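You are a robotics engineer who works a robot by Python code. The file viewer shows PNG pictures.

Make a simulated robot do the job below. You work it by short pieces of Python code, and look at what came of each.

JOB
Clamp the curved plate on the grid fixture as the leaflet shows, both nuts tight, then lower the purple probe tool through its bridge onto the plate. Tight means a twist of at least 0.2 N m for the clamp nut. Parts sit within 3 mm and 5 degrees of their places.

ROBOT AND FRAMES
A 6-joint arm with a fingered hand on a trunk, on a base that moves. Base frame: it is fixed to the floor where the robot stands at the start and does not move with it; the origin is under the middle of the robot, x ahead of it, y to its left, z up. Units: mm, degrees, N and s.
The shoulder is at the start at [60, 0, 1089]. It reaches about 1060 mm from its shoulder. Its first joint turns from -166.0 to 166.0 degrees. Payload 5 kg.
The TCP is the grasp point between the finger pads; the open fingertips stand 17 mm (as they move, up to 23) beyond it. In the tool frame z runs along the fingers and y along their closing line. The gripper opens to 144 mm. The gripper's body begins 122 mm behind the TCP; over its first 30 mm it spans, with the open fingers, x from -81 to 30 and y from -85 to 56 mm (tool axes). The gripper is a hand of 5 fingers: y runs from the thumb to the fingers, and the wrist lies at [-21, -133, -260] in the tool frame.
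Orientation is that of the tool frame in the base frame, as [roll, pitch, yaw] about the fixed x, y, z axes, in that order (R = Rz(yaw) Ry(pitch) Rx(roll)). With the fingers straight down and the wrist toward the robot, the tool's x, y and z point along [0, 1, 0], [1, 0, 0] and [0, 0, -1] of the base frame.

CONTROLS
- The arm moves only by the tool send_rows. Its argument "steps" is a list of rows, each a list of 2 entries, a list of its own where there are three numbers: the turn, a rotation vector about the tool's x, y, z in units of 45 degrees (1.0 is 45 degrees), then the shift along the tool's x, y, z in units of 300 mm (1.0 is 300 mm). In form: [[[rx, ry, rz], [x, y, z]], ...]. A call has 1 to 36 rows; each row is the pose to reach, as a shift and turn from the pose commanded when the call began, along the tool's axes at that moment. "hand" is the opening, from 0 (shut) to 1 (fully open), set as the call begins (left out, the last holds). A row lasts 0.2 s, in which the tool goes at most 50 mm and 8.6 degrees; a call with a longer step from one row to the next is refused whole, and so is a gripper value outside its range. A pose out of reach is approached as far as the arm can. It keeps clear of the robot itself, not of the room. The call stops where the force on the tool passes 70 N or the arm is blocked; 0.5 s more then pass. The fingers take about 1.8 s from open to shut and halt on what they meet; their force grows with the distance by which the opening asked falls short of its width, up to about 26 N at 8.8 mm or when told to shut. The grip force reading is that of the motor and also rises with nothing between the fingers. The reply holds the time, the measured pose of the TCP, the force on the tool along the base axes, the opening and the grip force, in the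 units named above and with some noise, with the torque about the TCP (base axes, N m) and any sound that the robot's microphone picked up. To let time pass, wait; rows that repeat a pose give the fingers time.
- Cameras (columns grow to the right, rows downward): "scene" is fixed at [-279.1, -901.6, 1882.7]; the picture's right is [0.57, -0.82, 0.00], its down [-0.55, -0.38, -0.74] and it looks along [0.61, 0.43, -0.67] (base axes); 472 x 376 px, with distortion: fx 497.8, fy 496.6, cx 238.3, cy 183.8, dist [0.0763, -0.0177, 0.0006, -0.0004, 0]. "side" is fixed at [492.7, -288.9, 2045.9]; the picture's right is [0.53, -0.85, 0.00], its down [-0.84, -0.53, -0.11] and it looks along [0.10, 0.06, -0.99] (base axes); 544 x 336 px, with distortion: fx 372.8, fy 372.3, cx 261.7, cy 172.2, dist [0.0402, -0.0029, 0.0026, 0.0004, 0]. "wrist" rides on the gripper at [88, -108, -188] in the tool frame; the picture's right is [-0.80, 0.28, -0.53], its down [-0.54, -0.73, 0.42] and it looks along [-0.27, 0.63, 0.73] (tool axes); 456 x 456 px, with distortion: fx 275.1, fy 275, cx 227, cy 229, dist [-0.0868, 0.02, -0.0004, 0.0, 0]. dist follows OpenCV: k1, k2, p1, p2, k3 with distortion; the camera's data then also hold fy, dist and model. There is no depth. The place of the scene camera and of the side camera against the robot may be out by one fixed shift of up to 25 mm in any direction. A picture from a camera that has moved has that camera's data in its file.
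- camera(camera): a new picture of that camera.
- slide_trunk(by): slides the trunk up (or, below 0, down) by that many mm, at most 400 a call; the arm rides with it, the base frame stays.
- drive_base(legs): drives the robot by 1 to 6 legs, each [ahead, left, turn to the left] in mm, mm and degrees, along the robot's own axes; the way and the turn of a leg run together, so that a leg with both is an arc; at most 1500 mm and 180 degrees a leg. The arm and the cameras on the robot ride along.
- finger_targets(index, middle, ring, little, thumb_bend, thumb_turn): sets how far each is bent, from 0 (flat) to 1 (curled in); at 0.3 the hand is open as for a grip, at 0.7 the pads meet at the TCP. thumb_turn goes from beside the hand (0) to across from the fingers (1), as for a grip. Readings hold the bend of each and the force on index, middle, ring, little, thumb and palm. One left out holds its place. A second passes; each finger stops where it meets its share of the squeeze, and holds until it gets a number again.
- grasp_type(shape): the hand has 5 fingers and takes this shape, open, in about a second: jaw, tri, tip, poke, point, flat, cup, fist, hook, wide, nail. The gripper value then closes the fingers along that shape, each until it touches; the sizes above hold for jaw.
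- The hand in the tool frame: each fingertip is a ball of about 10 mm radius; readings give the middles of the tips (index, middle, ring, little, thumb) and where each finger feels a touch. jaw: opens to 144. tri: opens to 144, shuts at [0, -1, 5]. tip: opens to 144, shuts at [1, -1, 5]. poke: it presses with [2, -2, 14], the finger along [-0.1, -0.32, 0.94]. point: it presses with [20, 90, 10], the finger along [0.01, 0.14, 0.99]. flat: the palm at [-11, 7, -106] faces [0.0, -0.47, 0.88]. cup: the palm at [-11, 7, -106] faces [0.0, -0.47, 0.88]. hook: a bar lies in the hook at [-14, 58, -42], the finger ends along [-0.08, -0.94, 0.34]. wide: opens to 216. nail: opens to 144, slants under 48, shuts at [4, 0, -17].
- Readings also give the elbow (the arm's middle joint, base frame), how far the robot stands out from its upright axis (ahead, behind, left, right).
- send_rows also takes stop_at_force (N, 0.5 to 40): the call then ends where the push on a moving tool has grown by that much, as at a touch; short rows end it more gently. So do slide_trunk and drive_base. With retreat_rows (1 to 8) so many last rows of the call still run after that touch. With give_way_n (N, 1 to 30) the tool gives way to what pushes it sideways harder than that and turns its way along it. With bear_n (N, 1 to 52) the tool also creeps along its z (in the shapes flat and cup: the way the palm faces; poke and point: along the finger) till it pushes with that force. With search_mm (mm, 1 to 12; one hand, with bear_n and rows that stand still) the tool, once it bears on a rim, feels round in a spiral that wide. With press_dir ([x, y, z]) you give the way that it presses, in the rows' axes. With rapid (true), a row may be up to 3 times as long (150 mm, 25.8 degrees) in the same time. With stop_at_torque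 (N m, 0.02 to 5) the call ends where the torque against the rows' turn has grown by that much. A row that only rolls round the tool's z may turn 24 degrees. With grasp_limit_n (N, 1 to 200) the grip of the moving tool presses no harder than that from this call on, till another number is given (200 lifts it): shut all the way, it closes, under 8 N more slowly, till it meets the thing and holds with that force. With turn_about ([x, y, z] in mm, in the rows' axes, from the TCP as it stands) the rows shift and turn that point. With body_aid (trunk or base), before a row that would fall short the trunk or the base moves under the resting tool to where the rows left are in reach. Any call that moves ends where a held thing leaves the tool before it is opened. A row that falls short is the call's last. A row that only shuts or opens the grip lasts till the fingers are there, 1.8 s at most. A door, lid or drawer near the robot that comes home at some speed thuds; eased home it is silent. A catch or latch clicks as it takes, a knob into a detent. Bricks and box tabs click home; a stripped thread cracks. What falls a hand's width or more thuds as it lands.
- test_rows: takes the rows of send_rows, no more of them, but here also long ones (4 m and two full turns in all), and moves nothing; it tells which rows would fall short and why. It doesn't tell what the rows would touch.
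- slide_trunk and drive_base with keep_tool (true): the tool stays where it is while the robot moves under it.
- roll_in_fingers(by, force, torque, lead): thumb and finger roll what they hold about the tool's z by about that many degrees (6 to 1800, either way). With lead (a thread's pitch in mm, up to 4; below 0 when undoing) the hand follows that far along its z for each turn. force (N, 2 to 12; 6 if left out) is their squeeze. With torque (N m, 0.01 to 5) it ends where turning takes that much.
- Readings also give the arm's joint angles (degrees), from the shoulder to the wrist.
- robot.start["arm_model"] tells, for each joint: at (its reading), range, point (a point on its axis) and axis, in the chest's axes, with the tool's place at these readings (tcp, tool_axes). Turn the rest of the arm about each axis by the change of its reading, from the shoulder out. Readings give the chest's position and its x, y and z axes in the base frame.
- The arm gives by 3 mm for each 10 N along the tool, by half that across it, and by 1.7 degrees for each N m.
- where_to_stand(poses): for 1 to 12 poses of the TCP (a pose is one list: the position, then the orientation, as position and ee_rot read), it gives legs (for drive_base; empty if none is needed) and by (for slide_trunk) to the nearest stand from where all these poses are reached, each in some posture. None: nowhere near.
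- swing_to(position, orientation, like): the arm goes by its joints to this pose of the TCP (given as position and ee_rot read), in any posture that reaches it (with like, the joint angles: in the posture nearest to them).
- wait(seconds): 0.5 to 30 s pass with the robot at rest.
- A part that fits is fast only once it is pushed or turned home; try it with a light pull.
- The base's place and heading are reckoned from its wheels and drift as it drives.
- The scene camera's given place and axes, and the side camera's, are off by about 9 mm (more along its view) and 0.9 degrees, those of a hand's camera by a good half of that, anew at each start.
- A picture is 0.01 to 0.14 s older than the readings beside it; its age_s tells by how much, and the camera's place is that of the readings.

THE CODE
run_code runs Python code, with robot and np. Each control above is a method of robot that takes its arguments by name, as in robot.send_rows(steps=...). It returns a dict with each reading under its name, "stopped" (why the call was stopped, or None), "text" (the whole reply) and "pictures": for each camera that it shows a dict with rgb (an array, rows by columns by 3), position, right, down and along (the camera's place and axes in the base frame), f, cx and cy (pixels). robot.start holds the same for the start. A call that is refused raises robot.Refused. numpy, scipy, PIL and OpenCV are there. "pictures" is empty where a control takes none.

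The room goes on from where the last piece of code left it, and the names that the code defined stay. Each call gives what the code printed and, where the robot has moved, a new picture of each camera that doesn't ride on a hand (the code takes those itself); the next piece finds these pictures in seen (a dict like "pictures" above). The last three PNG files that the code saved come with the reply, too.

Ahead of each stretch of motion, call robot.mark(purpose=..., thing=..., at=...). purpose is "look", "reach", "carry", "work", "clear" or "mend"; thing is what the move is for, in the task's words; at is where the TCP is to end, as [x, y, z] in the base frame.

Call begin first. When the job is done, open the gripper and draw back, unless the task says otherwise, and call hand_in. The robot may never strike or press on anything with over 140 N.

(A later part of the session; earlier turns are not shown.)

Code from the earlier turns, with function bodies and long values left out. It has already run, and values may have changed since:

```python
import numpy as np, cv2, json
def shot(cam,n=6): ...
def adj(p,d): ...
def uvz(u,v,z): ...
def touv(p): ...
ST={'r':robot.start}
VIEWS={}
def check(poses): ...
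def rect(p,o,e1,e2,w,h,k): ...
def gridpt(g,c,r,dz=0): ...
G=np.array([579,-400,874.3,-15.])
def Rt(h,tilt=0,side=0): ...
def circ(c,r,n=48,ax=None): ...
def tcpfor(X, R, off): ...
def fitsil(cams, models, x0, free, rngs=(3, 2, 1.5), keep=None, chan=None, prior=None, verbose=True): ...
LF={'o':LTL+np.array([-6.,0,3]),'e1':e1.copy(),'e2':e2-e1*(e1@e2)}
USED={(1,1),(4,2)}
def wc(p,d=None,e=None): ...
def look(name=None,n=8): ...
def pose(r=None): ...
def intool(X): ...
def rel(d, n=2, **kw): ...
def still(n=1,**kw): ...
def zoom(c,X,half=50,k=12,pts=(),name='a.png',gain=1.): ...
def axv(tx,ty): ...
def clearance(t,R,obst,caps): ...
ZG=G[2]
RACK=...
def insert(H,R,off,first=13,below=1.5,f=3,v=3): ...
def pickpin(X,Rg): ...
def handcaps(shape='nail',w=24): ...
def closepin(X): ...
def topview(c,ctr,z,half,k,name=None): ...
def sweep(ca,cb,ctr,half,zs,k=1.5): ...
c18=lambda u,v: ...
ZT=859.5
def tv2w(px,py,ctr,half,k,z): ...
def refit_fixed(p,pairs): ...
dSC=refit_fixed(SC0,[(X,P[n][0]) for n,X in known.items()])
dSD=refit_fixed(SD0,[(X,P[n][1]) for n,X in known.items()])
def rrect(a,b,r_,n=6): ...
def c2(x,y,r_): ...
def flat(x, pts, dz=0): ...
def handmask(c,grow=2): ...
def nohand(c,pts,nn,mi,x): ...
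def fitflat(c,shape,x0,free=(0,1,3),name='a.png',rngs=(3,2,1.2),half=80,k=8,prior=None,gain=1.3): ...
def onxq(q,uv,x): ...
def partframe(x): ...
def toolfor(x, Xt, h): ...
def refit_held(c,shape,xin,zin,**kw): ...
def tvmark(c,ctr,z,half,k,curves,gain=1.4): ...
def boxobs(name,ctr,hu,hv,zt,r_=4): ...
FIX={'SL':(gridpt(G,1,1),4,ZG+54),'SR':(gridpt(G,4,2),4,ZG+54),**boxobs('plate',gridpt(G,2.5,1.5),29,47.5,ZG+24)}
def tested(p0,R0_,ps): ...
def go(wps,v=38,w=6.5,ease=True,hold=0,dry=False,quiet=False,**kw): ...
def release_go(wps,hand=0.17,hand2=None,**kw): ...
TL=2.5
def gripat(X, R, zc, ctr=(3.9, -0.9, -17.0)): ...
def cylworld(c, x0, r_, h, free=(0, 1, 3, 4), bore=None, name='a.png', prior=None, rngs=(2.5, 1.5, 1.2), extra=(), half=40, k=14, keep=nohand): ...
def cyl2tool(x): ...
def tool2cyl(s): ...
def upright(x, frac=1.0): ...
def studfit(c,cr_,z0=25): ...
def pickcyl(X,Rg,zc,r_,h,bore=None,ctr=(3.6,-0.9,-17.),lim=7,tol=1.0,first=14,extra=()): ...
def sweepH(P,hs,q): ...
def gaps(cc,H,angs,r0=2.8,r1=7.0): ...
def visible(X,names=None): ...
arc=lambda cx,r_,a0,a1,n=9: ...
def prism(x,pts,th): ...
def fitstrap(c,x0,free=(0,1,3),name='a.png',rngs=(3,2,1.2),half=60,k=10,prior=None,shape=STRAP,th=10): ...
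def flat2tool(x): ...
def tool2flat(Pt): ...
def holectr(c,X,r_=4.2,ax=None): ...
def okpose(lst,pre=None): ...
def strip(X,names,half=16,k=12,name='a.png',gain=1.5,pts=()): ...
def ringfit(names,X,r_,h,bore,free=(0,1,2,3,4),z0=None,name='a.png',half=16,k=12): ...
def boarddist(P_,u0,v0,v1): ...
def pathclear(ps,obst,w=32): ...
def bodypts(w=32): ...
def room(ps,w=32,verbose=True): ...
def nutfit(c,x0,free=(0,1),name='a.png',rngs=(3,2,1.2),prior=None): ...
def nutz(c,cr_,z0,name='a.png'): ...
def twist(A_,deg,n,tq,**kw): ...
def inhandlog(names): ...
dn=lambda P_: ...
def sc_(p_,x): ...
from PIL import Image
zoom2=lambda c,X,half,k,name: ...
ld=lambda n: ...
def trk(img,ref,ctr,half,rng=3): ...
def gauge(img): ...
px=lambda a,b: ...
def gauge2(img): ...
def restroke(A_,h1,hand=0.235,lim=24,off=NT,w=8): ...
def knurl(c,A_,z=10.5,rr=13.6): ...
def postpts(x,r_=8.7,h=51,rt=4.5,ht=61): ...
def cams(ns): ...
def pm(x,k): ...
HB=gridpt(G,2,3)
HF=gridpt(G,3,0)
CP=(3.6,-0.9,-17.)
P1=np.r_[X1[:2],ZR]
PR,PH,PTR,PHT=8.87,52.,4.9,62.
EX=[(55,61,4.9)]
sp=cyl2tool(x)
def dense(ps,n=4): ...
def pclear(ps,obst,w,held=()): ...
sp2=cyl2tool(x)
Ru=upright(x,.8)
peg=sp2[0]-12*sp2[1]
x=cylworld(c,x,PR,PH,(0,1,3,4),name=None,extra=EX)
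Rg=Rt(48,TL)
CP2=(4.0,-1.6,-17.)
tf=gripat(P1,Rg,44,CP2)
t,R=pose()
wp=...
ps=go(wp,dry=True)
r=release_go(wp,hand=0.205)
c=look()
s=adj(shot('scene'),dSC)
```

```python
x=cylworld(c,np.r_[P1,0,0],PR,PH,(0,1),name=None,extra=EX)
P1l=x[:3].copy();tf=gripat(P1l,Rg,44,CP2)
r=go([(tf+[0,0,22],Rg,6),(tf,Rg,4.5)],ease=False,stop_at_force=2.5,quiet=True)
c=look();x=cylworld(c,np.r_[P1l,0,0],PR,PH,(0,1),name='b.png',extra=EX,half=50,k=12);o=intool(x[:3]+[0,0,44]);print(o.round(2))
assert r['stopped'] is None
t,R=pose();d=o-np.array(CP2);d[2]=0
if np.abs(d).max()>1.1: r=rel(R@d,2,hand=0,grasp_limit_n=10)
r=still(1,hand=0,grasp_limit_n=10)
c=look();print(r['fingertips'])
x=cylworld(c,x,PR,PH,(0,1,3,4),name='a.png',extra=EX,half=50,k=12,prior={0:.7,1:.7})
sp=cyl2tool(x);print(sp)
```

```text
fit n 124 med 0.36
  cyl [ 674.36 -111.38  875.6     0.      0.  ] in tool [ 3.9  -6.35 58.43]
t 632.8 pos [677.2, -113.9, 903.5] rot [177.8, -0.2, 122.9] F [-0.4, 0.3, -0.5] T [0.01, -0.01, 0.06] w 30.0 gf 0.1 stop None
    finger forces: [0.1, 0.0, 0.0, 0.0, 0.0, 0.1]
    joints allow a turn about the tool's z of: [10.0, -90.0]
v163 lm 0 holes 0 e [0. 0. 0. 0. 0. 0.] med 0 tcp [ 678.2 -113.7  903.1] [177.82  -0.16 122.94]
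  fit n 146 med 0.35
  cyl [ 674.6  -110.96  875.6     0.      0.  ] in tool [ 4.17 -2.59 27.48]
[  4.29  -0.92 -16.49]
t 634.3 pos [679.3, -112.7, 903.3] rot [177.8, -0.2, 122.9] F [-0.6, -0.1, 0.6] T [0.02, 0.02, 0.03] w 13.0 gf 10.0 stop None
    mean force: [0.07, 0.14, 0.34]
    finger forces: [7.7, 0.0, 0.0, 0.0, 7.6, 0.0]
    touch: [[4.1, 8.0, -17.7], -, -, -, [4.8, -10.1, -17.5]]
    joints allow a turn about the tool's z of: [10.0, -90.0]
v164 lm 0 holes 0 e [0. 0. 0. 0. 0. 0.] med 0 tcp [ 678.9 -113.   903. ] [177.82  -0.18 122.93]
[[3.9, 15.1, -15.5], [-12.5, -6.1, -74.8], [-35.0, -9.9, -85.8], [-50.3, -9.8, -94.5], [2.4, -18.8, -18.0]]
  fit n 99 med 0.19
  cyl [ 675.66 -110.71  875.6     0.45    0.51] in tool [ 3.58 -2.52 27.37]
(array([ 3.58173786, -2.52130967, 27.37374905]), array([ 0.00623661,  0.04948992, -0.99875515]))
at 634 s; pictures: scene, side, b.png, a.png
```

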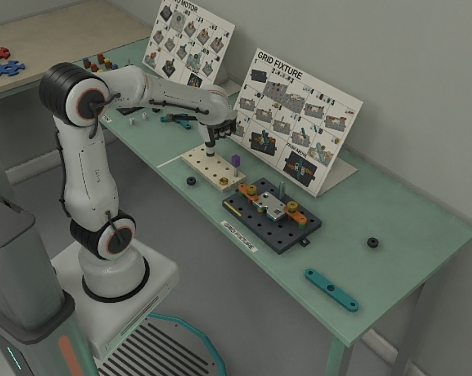

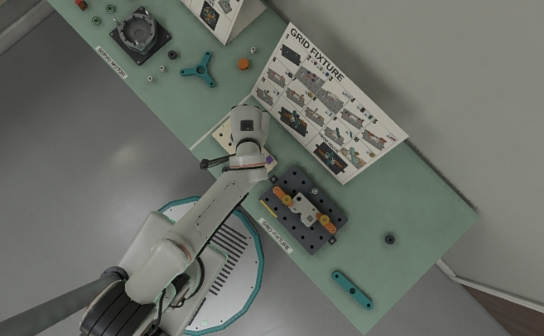

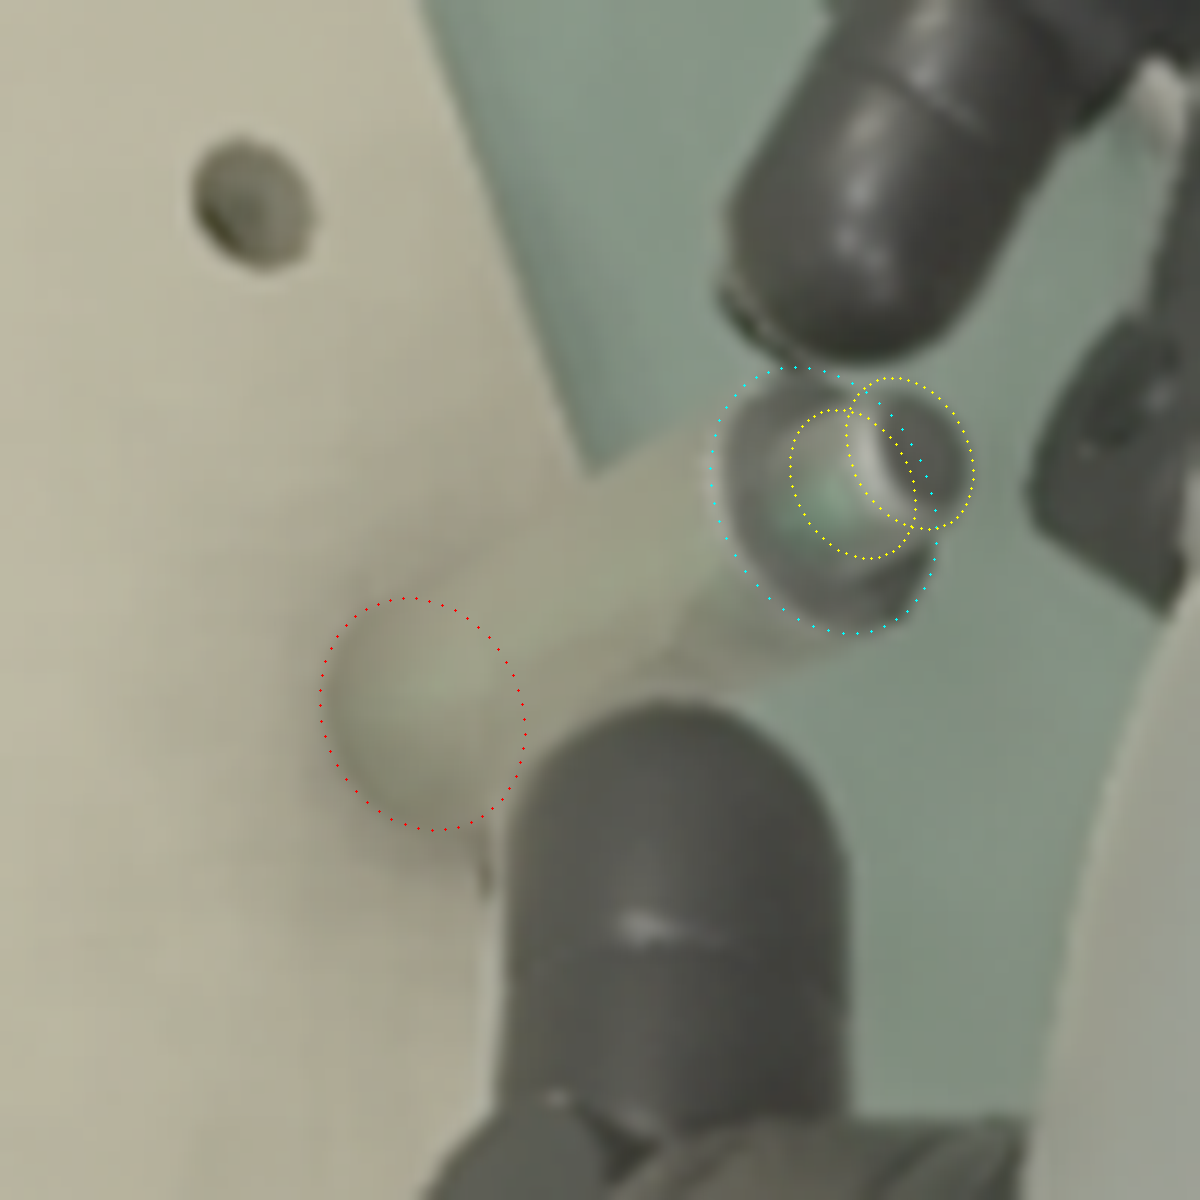

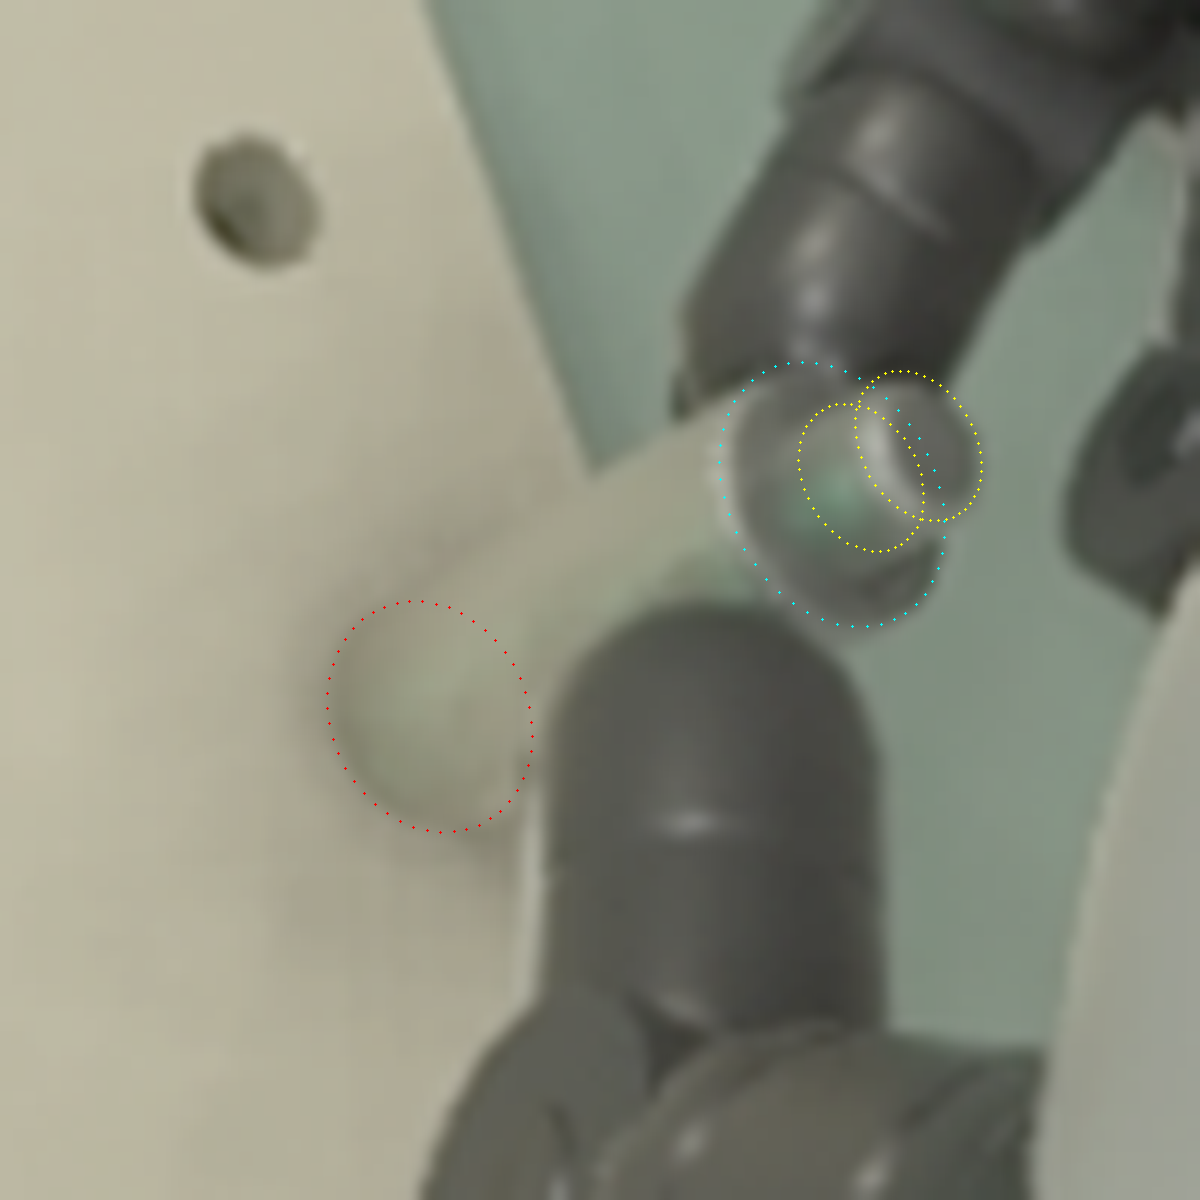

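```python
RACK.pop('post1')
t,R=pose();Rp=Rt(40,TL-.6);off=np.array([3.8,-3.2,27.3]);tp=tcpfor(HF,Rp,off)
a=touv(t);b=touv(tp)
wp=[(t+[0,0,20],R,6),(uvz(a[0]-18,a[1]-10,t[2]+52),R,22),(uvz(b[0]+18,a[1]-110,t[2]+72),Rt(45,TL)),(uvz(b[0],b[1]+45,t[2]+68),Rp),(tp+[0,0,42],Rp,20),(tp+[0,0,20],Rp,12)]
ps=go(wp,v=34,dry=True);pclear(ps,{**FIX,**RACK},14,[((4,-2,-30),(4.2,-4,34),9)]);room(ps,14)
robot.mark(purpose='carry',thing='second steel post',at=list(map(float,tp)))
r=go(wp,v=34,quiet=True)
c=look();print(r['fingertips'])
x=tool2cyl(sp)
x=cylworld(c,x,PR,PH,(0,1,3,4),name='a.png',extra=EX,half=55,k=12)
zoom(c,x[:3]+[0,0,10],55,12,postpts(x,PR,PH,PTR,PHT)+[circ(HF,5.4),circ(x[:3]-12*axv(*x[3:5]),4.8)],'b.png',1.6)
sp2=cyl2tool(x);print(sp2,'top',(sp[0]+52*sp[1]).round(2),(sp2[0]+52*sp2[1]).round(2));print(HF,(x[:3]-12*axv(*x[3:5])).round(2))
```

```text
rows 20 ikerr 0.0 maxdq 7 minJ2 -22.0 minJ6 38.0 maxJ4 134.0 qend [  58.   -6.    0.  127.   24.   73. -126.]
[('nL', 16.2), ('plate6', 22.6), ('plate5', 22.8), ('plate7', 22.9), ('plate4', 23.4)]
leaf1 86.0 row 0 -21.0 leaf2 250.0 row 0 -16.0 wall 298.6 -12.0
t 638.7 pos [512.9, -409.1, 927.0] rot [178.4, 0.0, 115.0] F [0.4, 0.8, -1.0] T [0.03, 0.0, -0.01] w 12.5 gf 9.9 stop None
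    finger forces: [7.5, 0.0, 0.0, 0.1, 7.6, 0.0]
    touch: [[4.2, 8.0, -15.6], -, -, -, [3.5, -9.7, -19.3]]
    joints allow a turn about the tool's z of: [50.0, -50.0]
v165 lm 96 holes 4 e [-0.59  0.79  0.28  0.03 -0.09  0.05] med 0.16 tcp [ 512.3 -408.3  926.3] [178.24  -0.05 115.02]
[[3.9, 15.1, -15.5], [-12.0, -3.4, -83.0], [-35.3, -7.4, -92.0], [-52.5, -7.6, -99.8], [2.4, -18.8, -18.0]]
  fit n 87 med 0.14
  cyl [ 509.05 -405.45  898.87   -0.1     0.08] in tool [ 3.92 -2.56 27.37]
(array([ 3.92258139, -2.56044523, 27.37284071]), array([ 0.00281915,  0.02971087, -0.99955456])) top [  3.91   0.05 -24.56] [  4.07  -1.02 -24.6 ]
[ 509.40909823 -405.05829414  879.44232463] [ 509.07 -405.46  886.87]
at 639 s; pictures: scene, side, a.png, b.png
```

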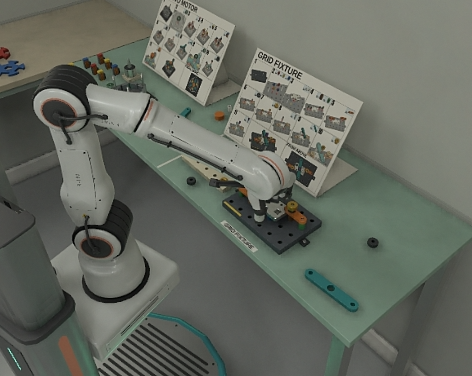

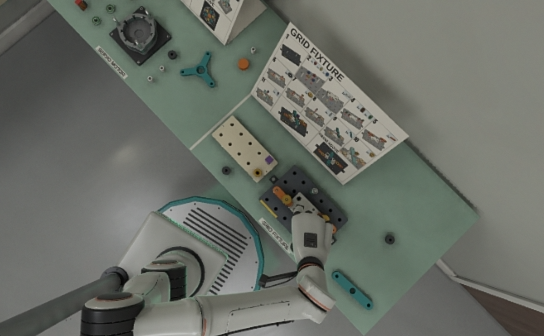

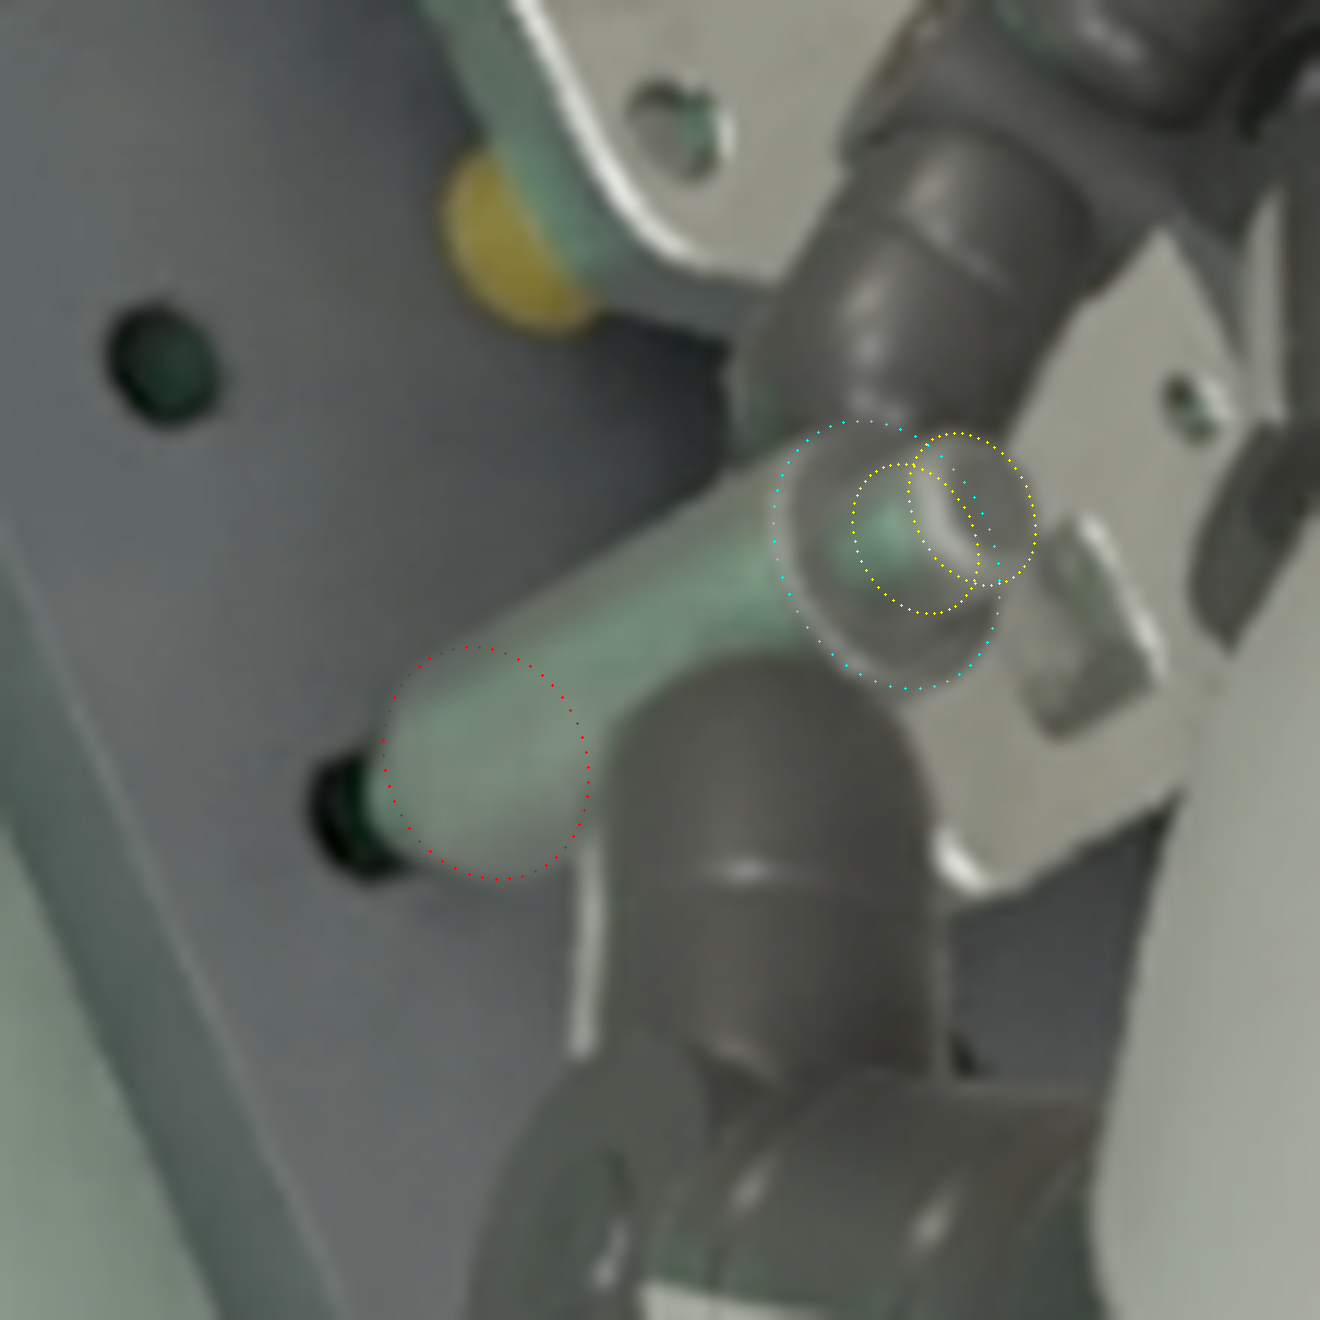

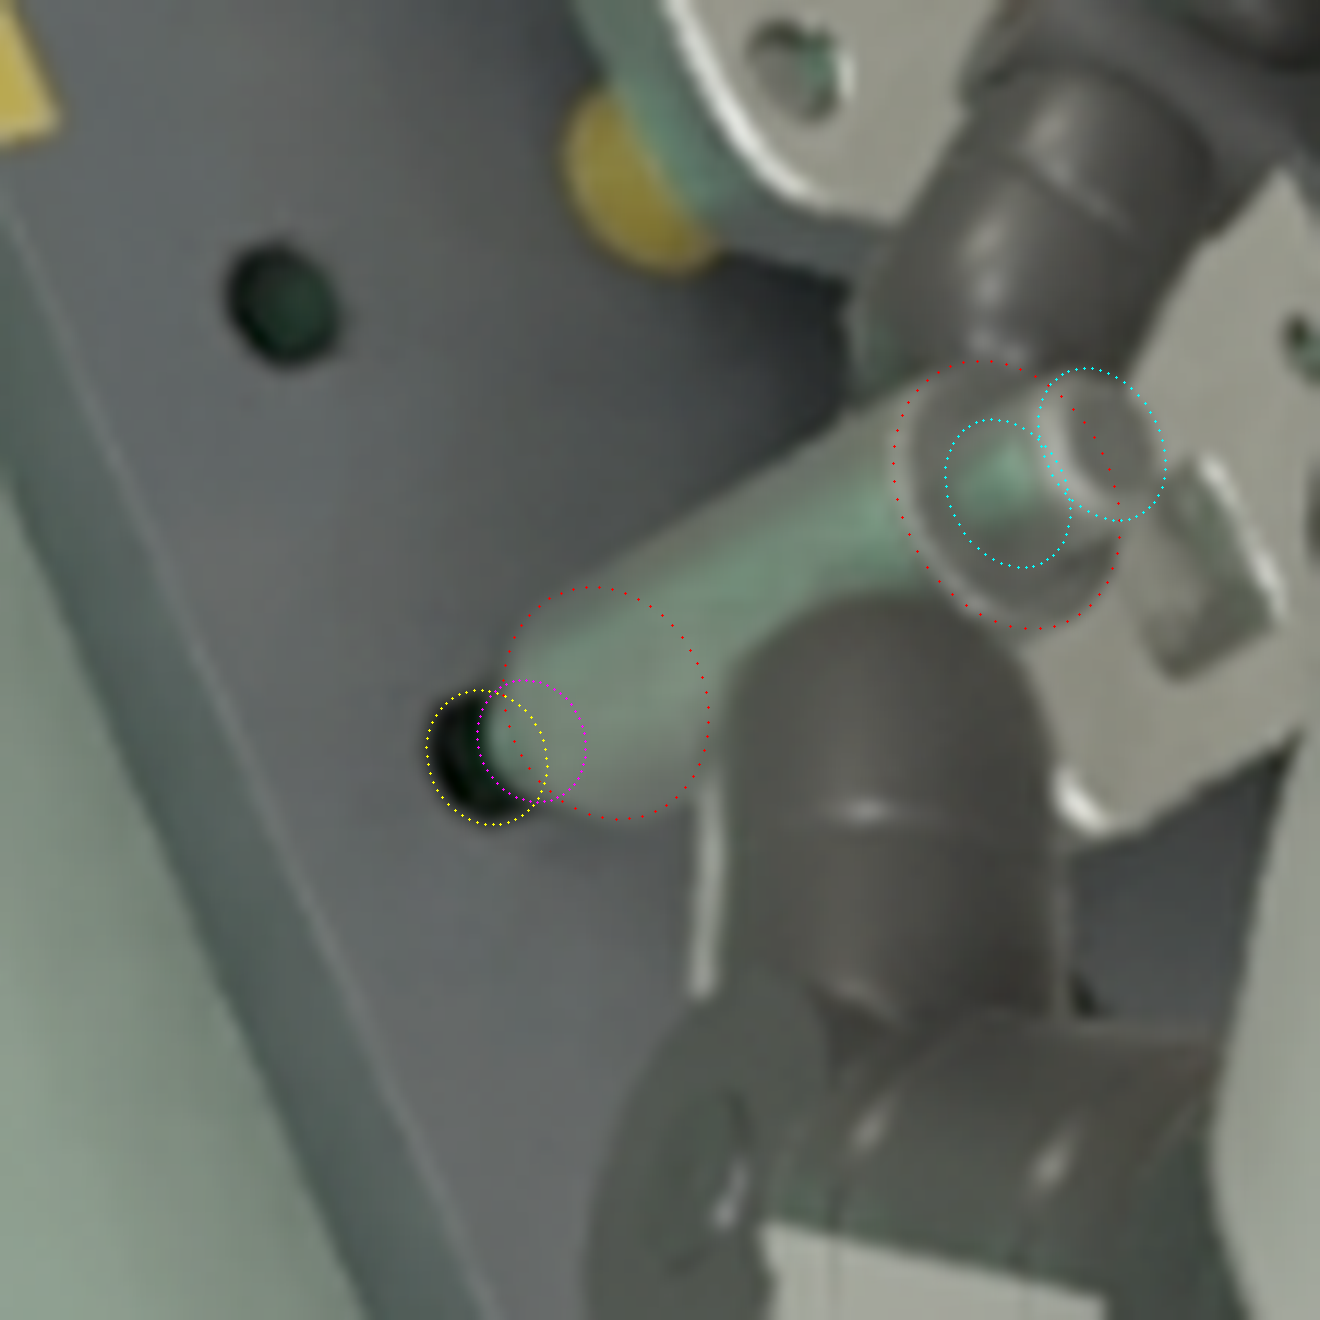

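```python
Ru=pose()[1];peg=sp2[0]-12*sp2[1]
tf=tcpfor(HF-[0,0,11.6],Ru,peg)
r=go([(tf+[0,0,15],Ru),(tf+[0,0,-1.5],Ru)],v=3,ease=False,stop_at_force=3.5,quiet=True)
c=look();x=tool2cyl(sp2);print('body bottom over grid',(x[2]-ZG).round(2),r['fingertips'])
x=cylworld(c,x,PR,PH,(0,1,3,4),name=None,extra=EX)
zoom(c,x[:3]+[0,0,20],55,12,postpts(x,PR,PH,PTR,PHT)+[circ(HF,5.4)],'b.png',1.6)
```

```text
t 640.6 pos [511.0, -407.3, 906.3] rot [178.2, 0.1, 115.1] F [-0.2, -0.5, 0.5] T [-0.01, 0.0, -0.01] w 12.5 gf 10.4 stop None
    finger forces: [7.8, 0.1, 0.0, 0.2, 7.8, 0.0]
    touch: [[3.6, 8.5, -16.6], -, -, -, [3.4, -9.6, -18.2]]
    joints allow a turn about the tool's z of: [50.0, -50.0]
v166 lm 81 holes 4 e [ 0.22  0.32 -0.17  0.06 -0.01 -0.03] med 0.13 tcp [ 512.5 -407.5  906.2] [178.21  -0.01 115.03]
body bottom over grid -1.1 [[3.9, 15.1, -15.5], [-12.0, -3.4, -83.0], [-35.3, -7.4, -92.0], [-52.5, -7.6, -99.8], [2.4, -18.8, -18.0]]
  fit n 74 med 0.15
  cyl [ 510.67 -405.33  878.78   -1.37    1.04] in tool [ 2.67 -1.57 27.4 ]
at 641 s; pictures: scene, side, b.png
```

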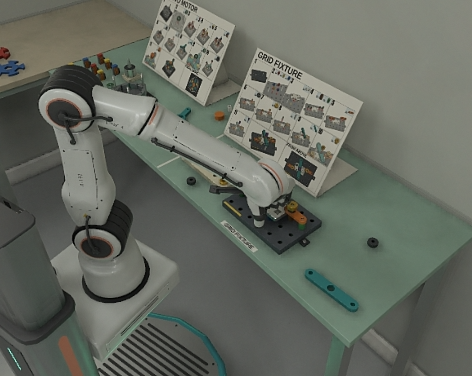

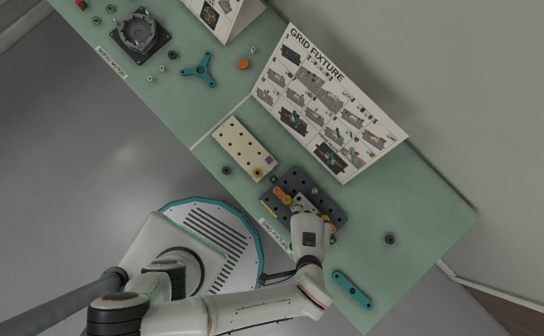

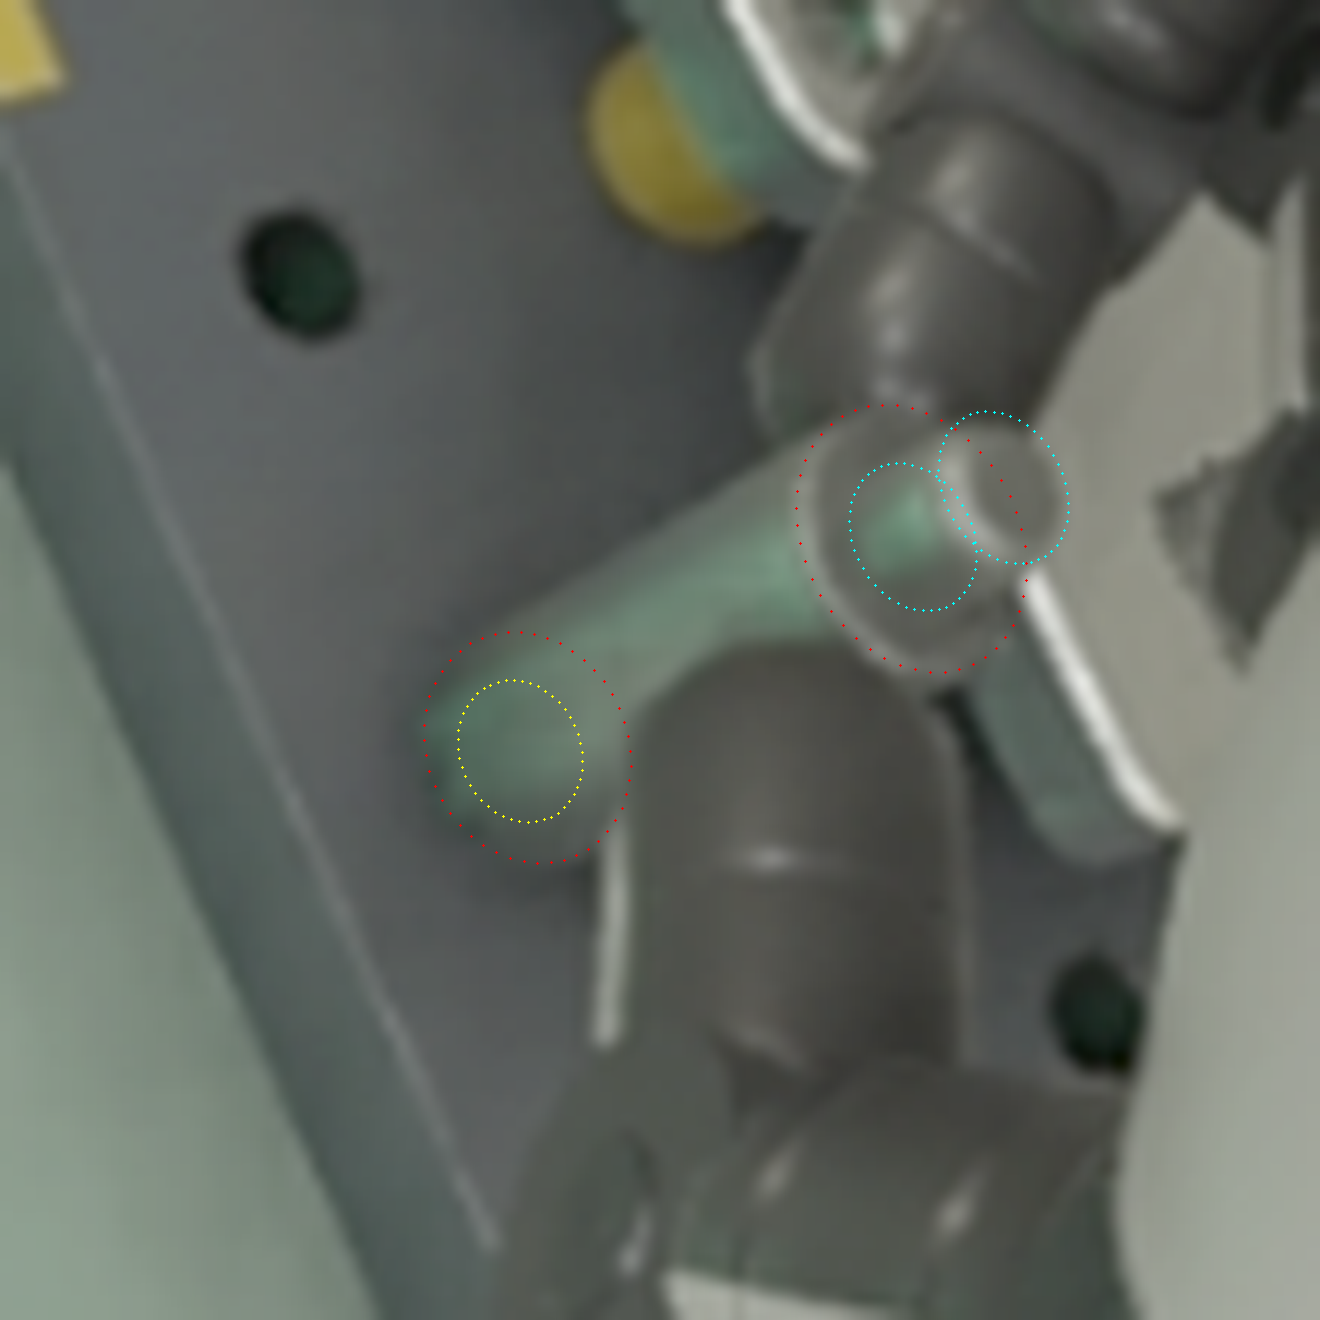

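```python
FIX['pF']=(HF,9,ZG+62);USED.add((3,0))
BC=uvz(596.5,-518.8,871.5)
print(visible(BC));print(visible(uvz(591.9,-456,871.5)))
sd=adj(shot('side',10),dSD);s=adj(shot('scene',10),dSC)
a=topview(sd,(596.5,-518.8),871.5,100,4);b=topview(s,(596.5,-518.8),871.5,100,4)
Image.fromarray(np.concatenate([a,b],1)).save('a.png')
```

```text
[('v4', 811, [363, 170]), ('v5', 789, [385, 151]), ('v6', 788, [389, 151]), ('v7', 788, [389, 151]), ('v8', 798, [375, 160]), ('v9', 416, [227, 112]), ('v10', 405, [236, 101]), ('v11', 752, [386, 168]), ('v12', 747, [392, 165]), ('v13', 747, [392, 165]), ('v14', 404, [195, 88]), ('v15', 396, [200, 78]), ('v16', 709, [363, 146]), ('v17', 707, [367, 144]), ('v18', 707, [384, 164]), ('v19', 707, [391, 173]), ('v20', 706, [392, 173]), ('v21', 414, [160, 61]), ('v22', 407, [163, 49]), ('v26', 454, [238, 95]), ('v27', 453, [241, 92]), ('v28', 448, [244, 87]), ('v29', 449, [244, 87]), ('v42', 759, [373, 148]), ('v43', 754, [376, 147]), ('v44', 754, [376, 147])]
[('v4', 752, [358, 178]), ('v5', 729, [382, 159]), ('v6', 728, [385, 159]), ('v7', 728, [385, 159]), ('v8', 739, [370, 168]), ('v9', 372, [234, 146]), ('v10', 360, [244, 136]), ('v11', 693, [382, 177]), ('v12', 687, [387, 173]), ('v13', 687, [388, 173]), ('v14', 368, [214, 125]), ('v15', 359, [220, 116]), ('v16', 650, [358, 156]), ('v17', 647, [363, 154]), ('v18', 647, [379, 173]), ('v19', 647, [386, 182]), ('v20', 647, [387, 182]), ('v21', 372, [178, 97]), ('v22', 363, [181, 87]), ('v23', 559, [210, 31]), ('v24', 552, [215, 24]), ('v25', 552, [215, 23]), ('v26', 411, [247, 126]), ('v27', 409, [250, 124]), ('v28', 404, [254, 118]), ('v29', 405, [254, 119]), ('v42', 699, [368, 155]), ('v43', 693, [371, 153]), ('v44', 693, [372, 153])]
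at 641 s; pictures: a.png
```

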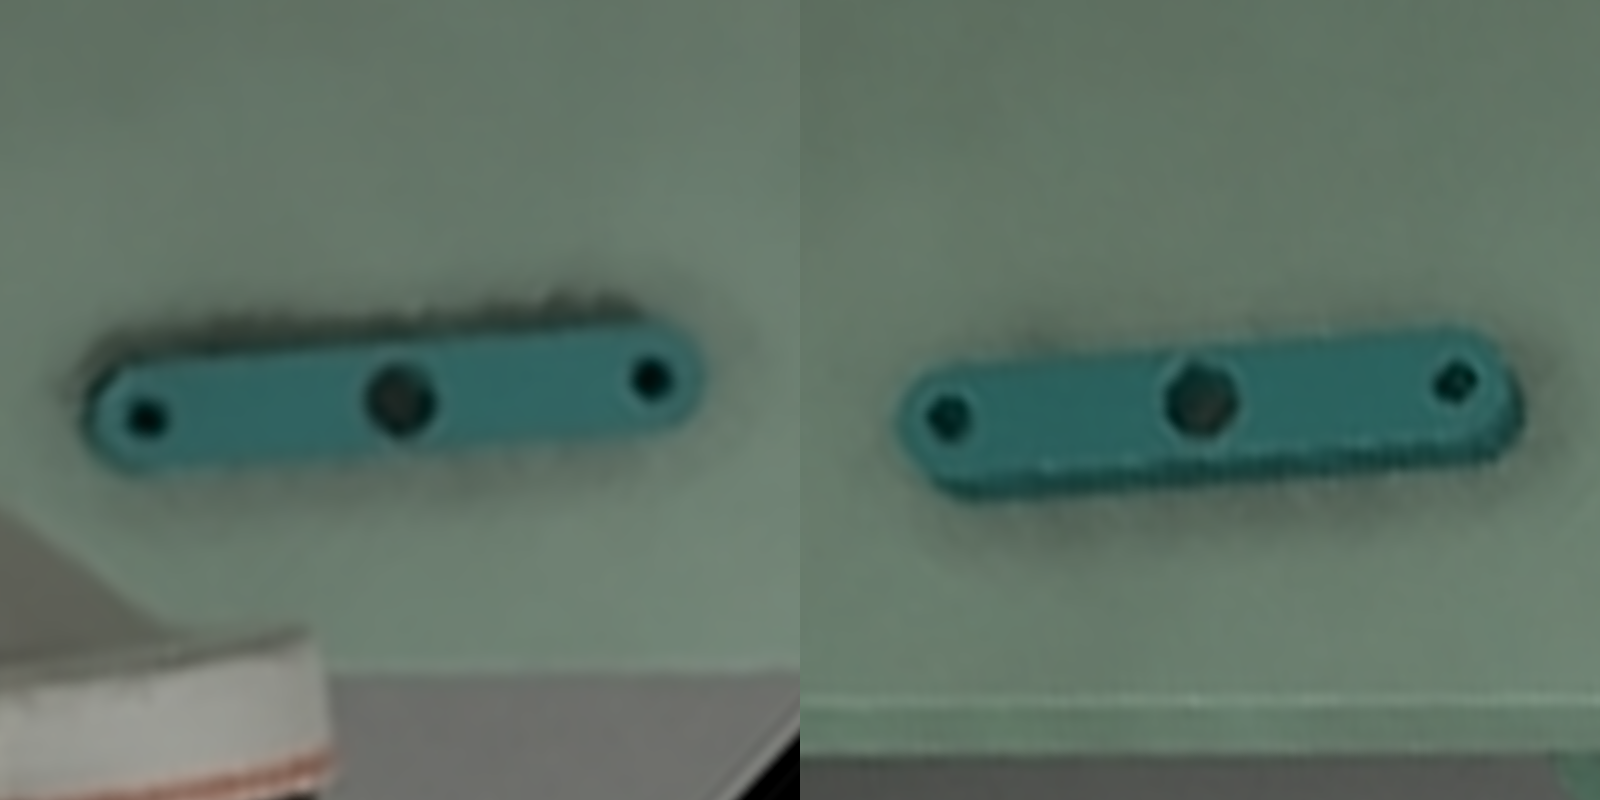

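```python
def stadium(L,w,n=13):
    a=np.linspace(-np.pi/2,np.pi/2,n);e=np.c_[L+w*np.cos(a),w*np.sin(a)];return np.r_[e,-e]
def c2(x,y,r_,n=32):
    a=np.arange(n)*2*np.pi/n;return np.c_[x+r_*np.cos(a),y+r_*np.sin(a)]
def bridge(p): return [stadium(p[0],p[1]),c2(p[2],0,p[3]),c2(-p[2],0,p[3]),c2(0,0,p[4])]
cs=cams(['v9','v10','v14','v15','v21','v22','v26','v28'])
ms=[lambda x:prism(x[:6],bridge(x[6:])[0],x[2]-ZT)]+[(lambda x,k=k:flat(x[:6],bridge(x[6:])[k])) for k in (1,2,3)]
x=fitsil(cs,ms,np.r_[BC,4.2,0,0,63.25,14,63.25,5.5,9],(0,1,2,3,6,7,8,9,10),keep=nohand,rngs=(3,2,1.2));print(touv(x[:3]).round(2),x[3:].round(2))
XB=x[:6].copy();BRP=x[6:].copy()
BR=bridge(BRP)
strip(BC,['v15','v10','v22'],55,6,'a.png',1.3,[flat(XB,p_) for p_ in BR])
print(LF)
ims=[]
for n in ('v157','v160','v124','v133'):
    cc=wc(VIEWS[n]);ims.append(rect(cc,LF['o'],LF['e1'],LF['e2'],420,300,2.2))
Image.fromarray(np.concatenate([np.concatenate(ims[:2],1),np.concatenate(ims[2:],1)],0)).save('b.png')
```

```text
fit n 2347 med 0.12
[ 596.58 -519.42  871.24] [ 4.52  0.    0.   62.94 13.66 63.34  4.53  8.47]
{'o': array([ 953.98417326,  -94.4113698 , 1128.88522663]), 'e1': array([-0.23610094, -0.97172824,  0.00076278]), 'e2': array([-0.4852886 ,  0.11723049, -0.86645946])}
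at 641 s; pictures: a.png, b.png
```

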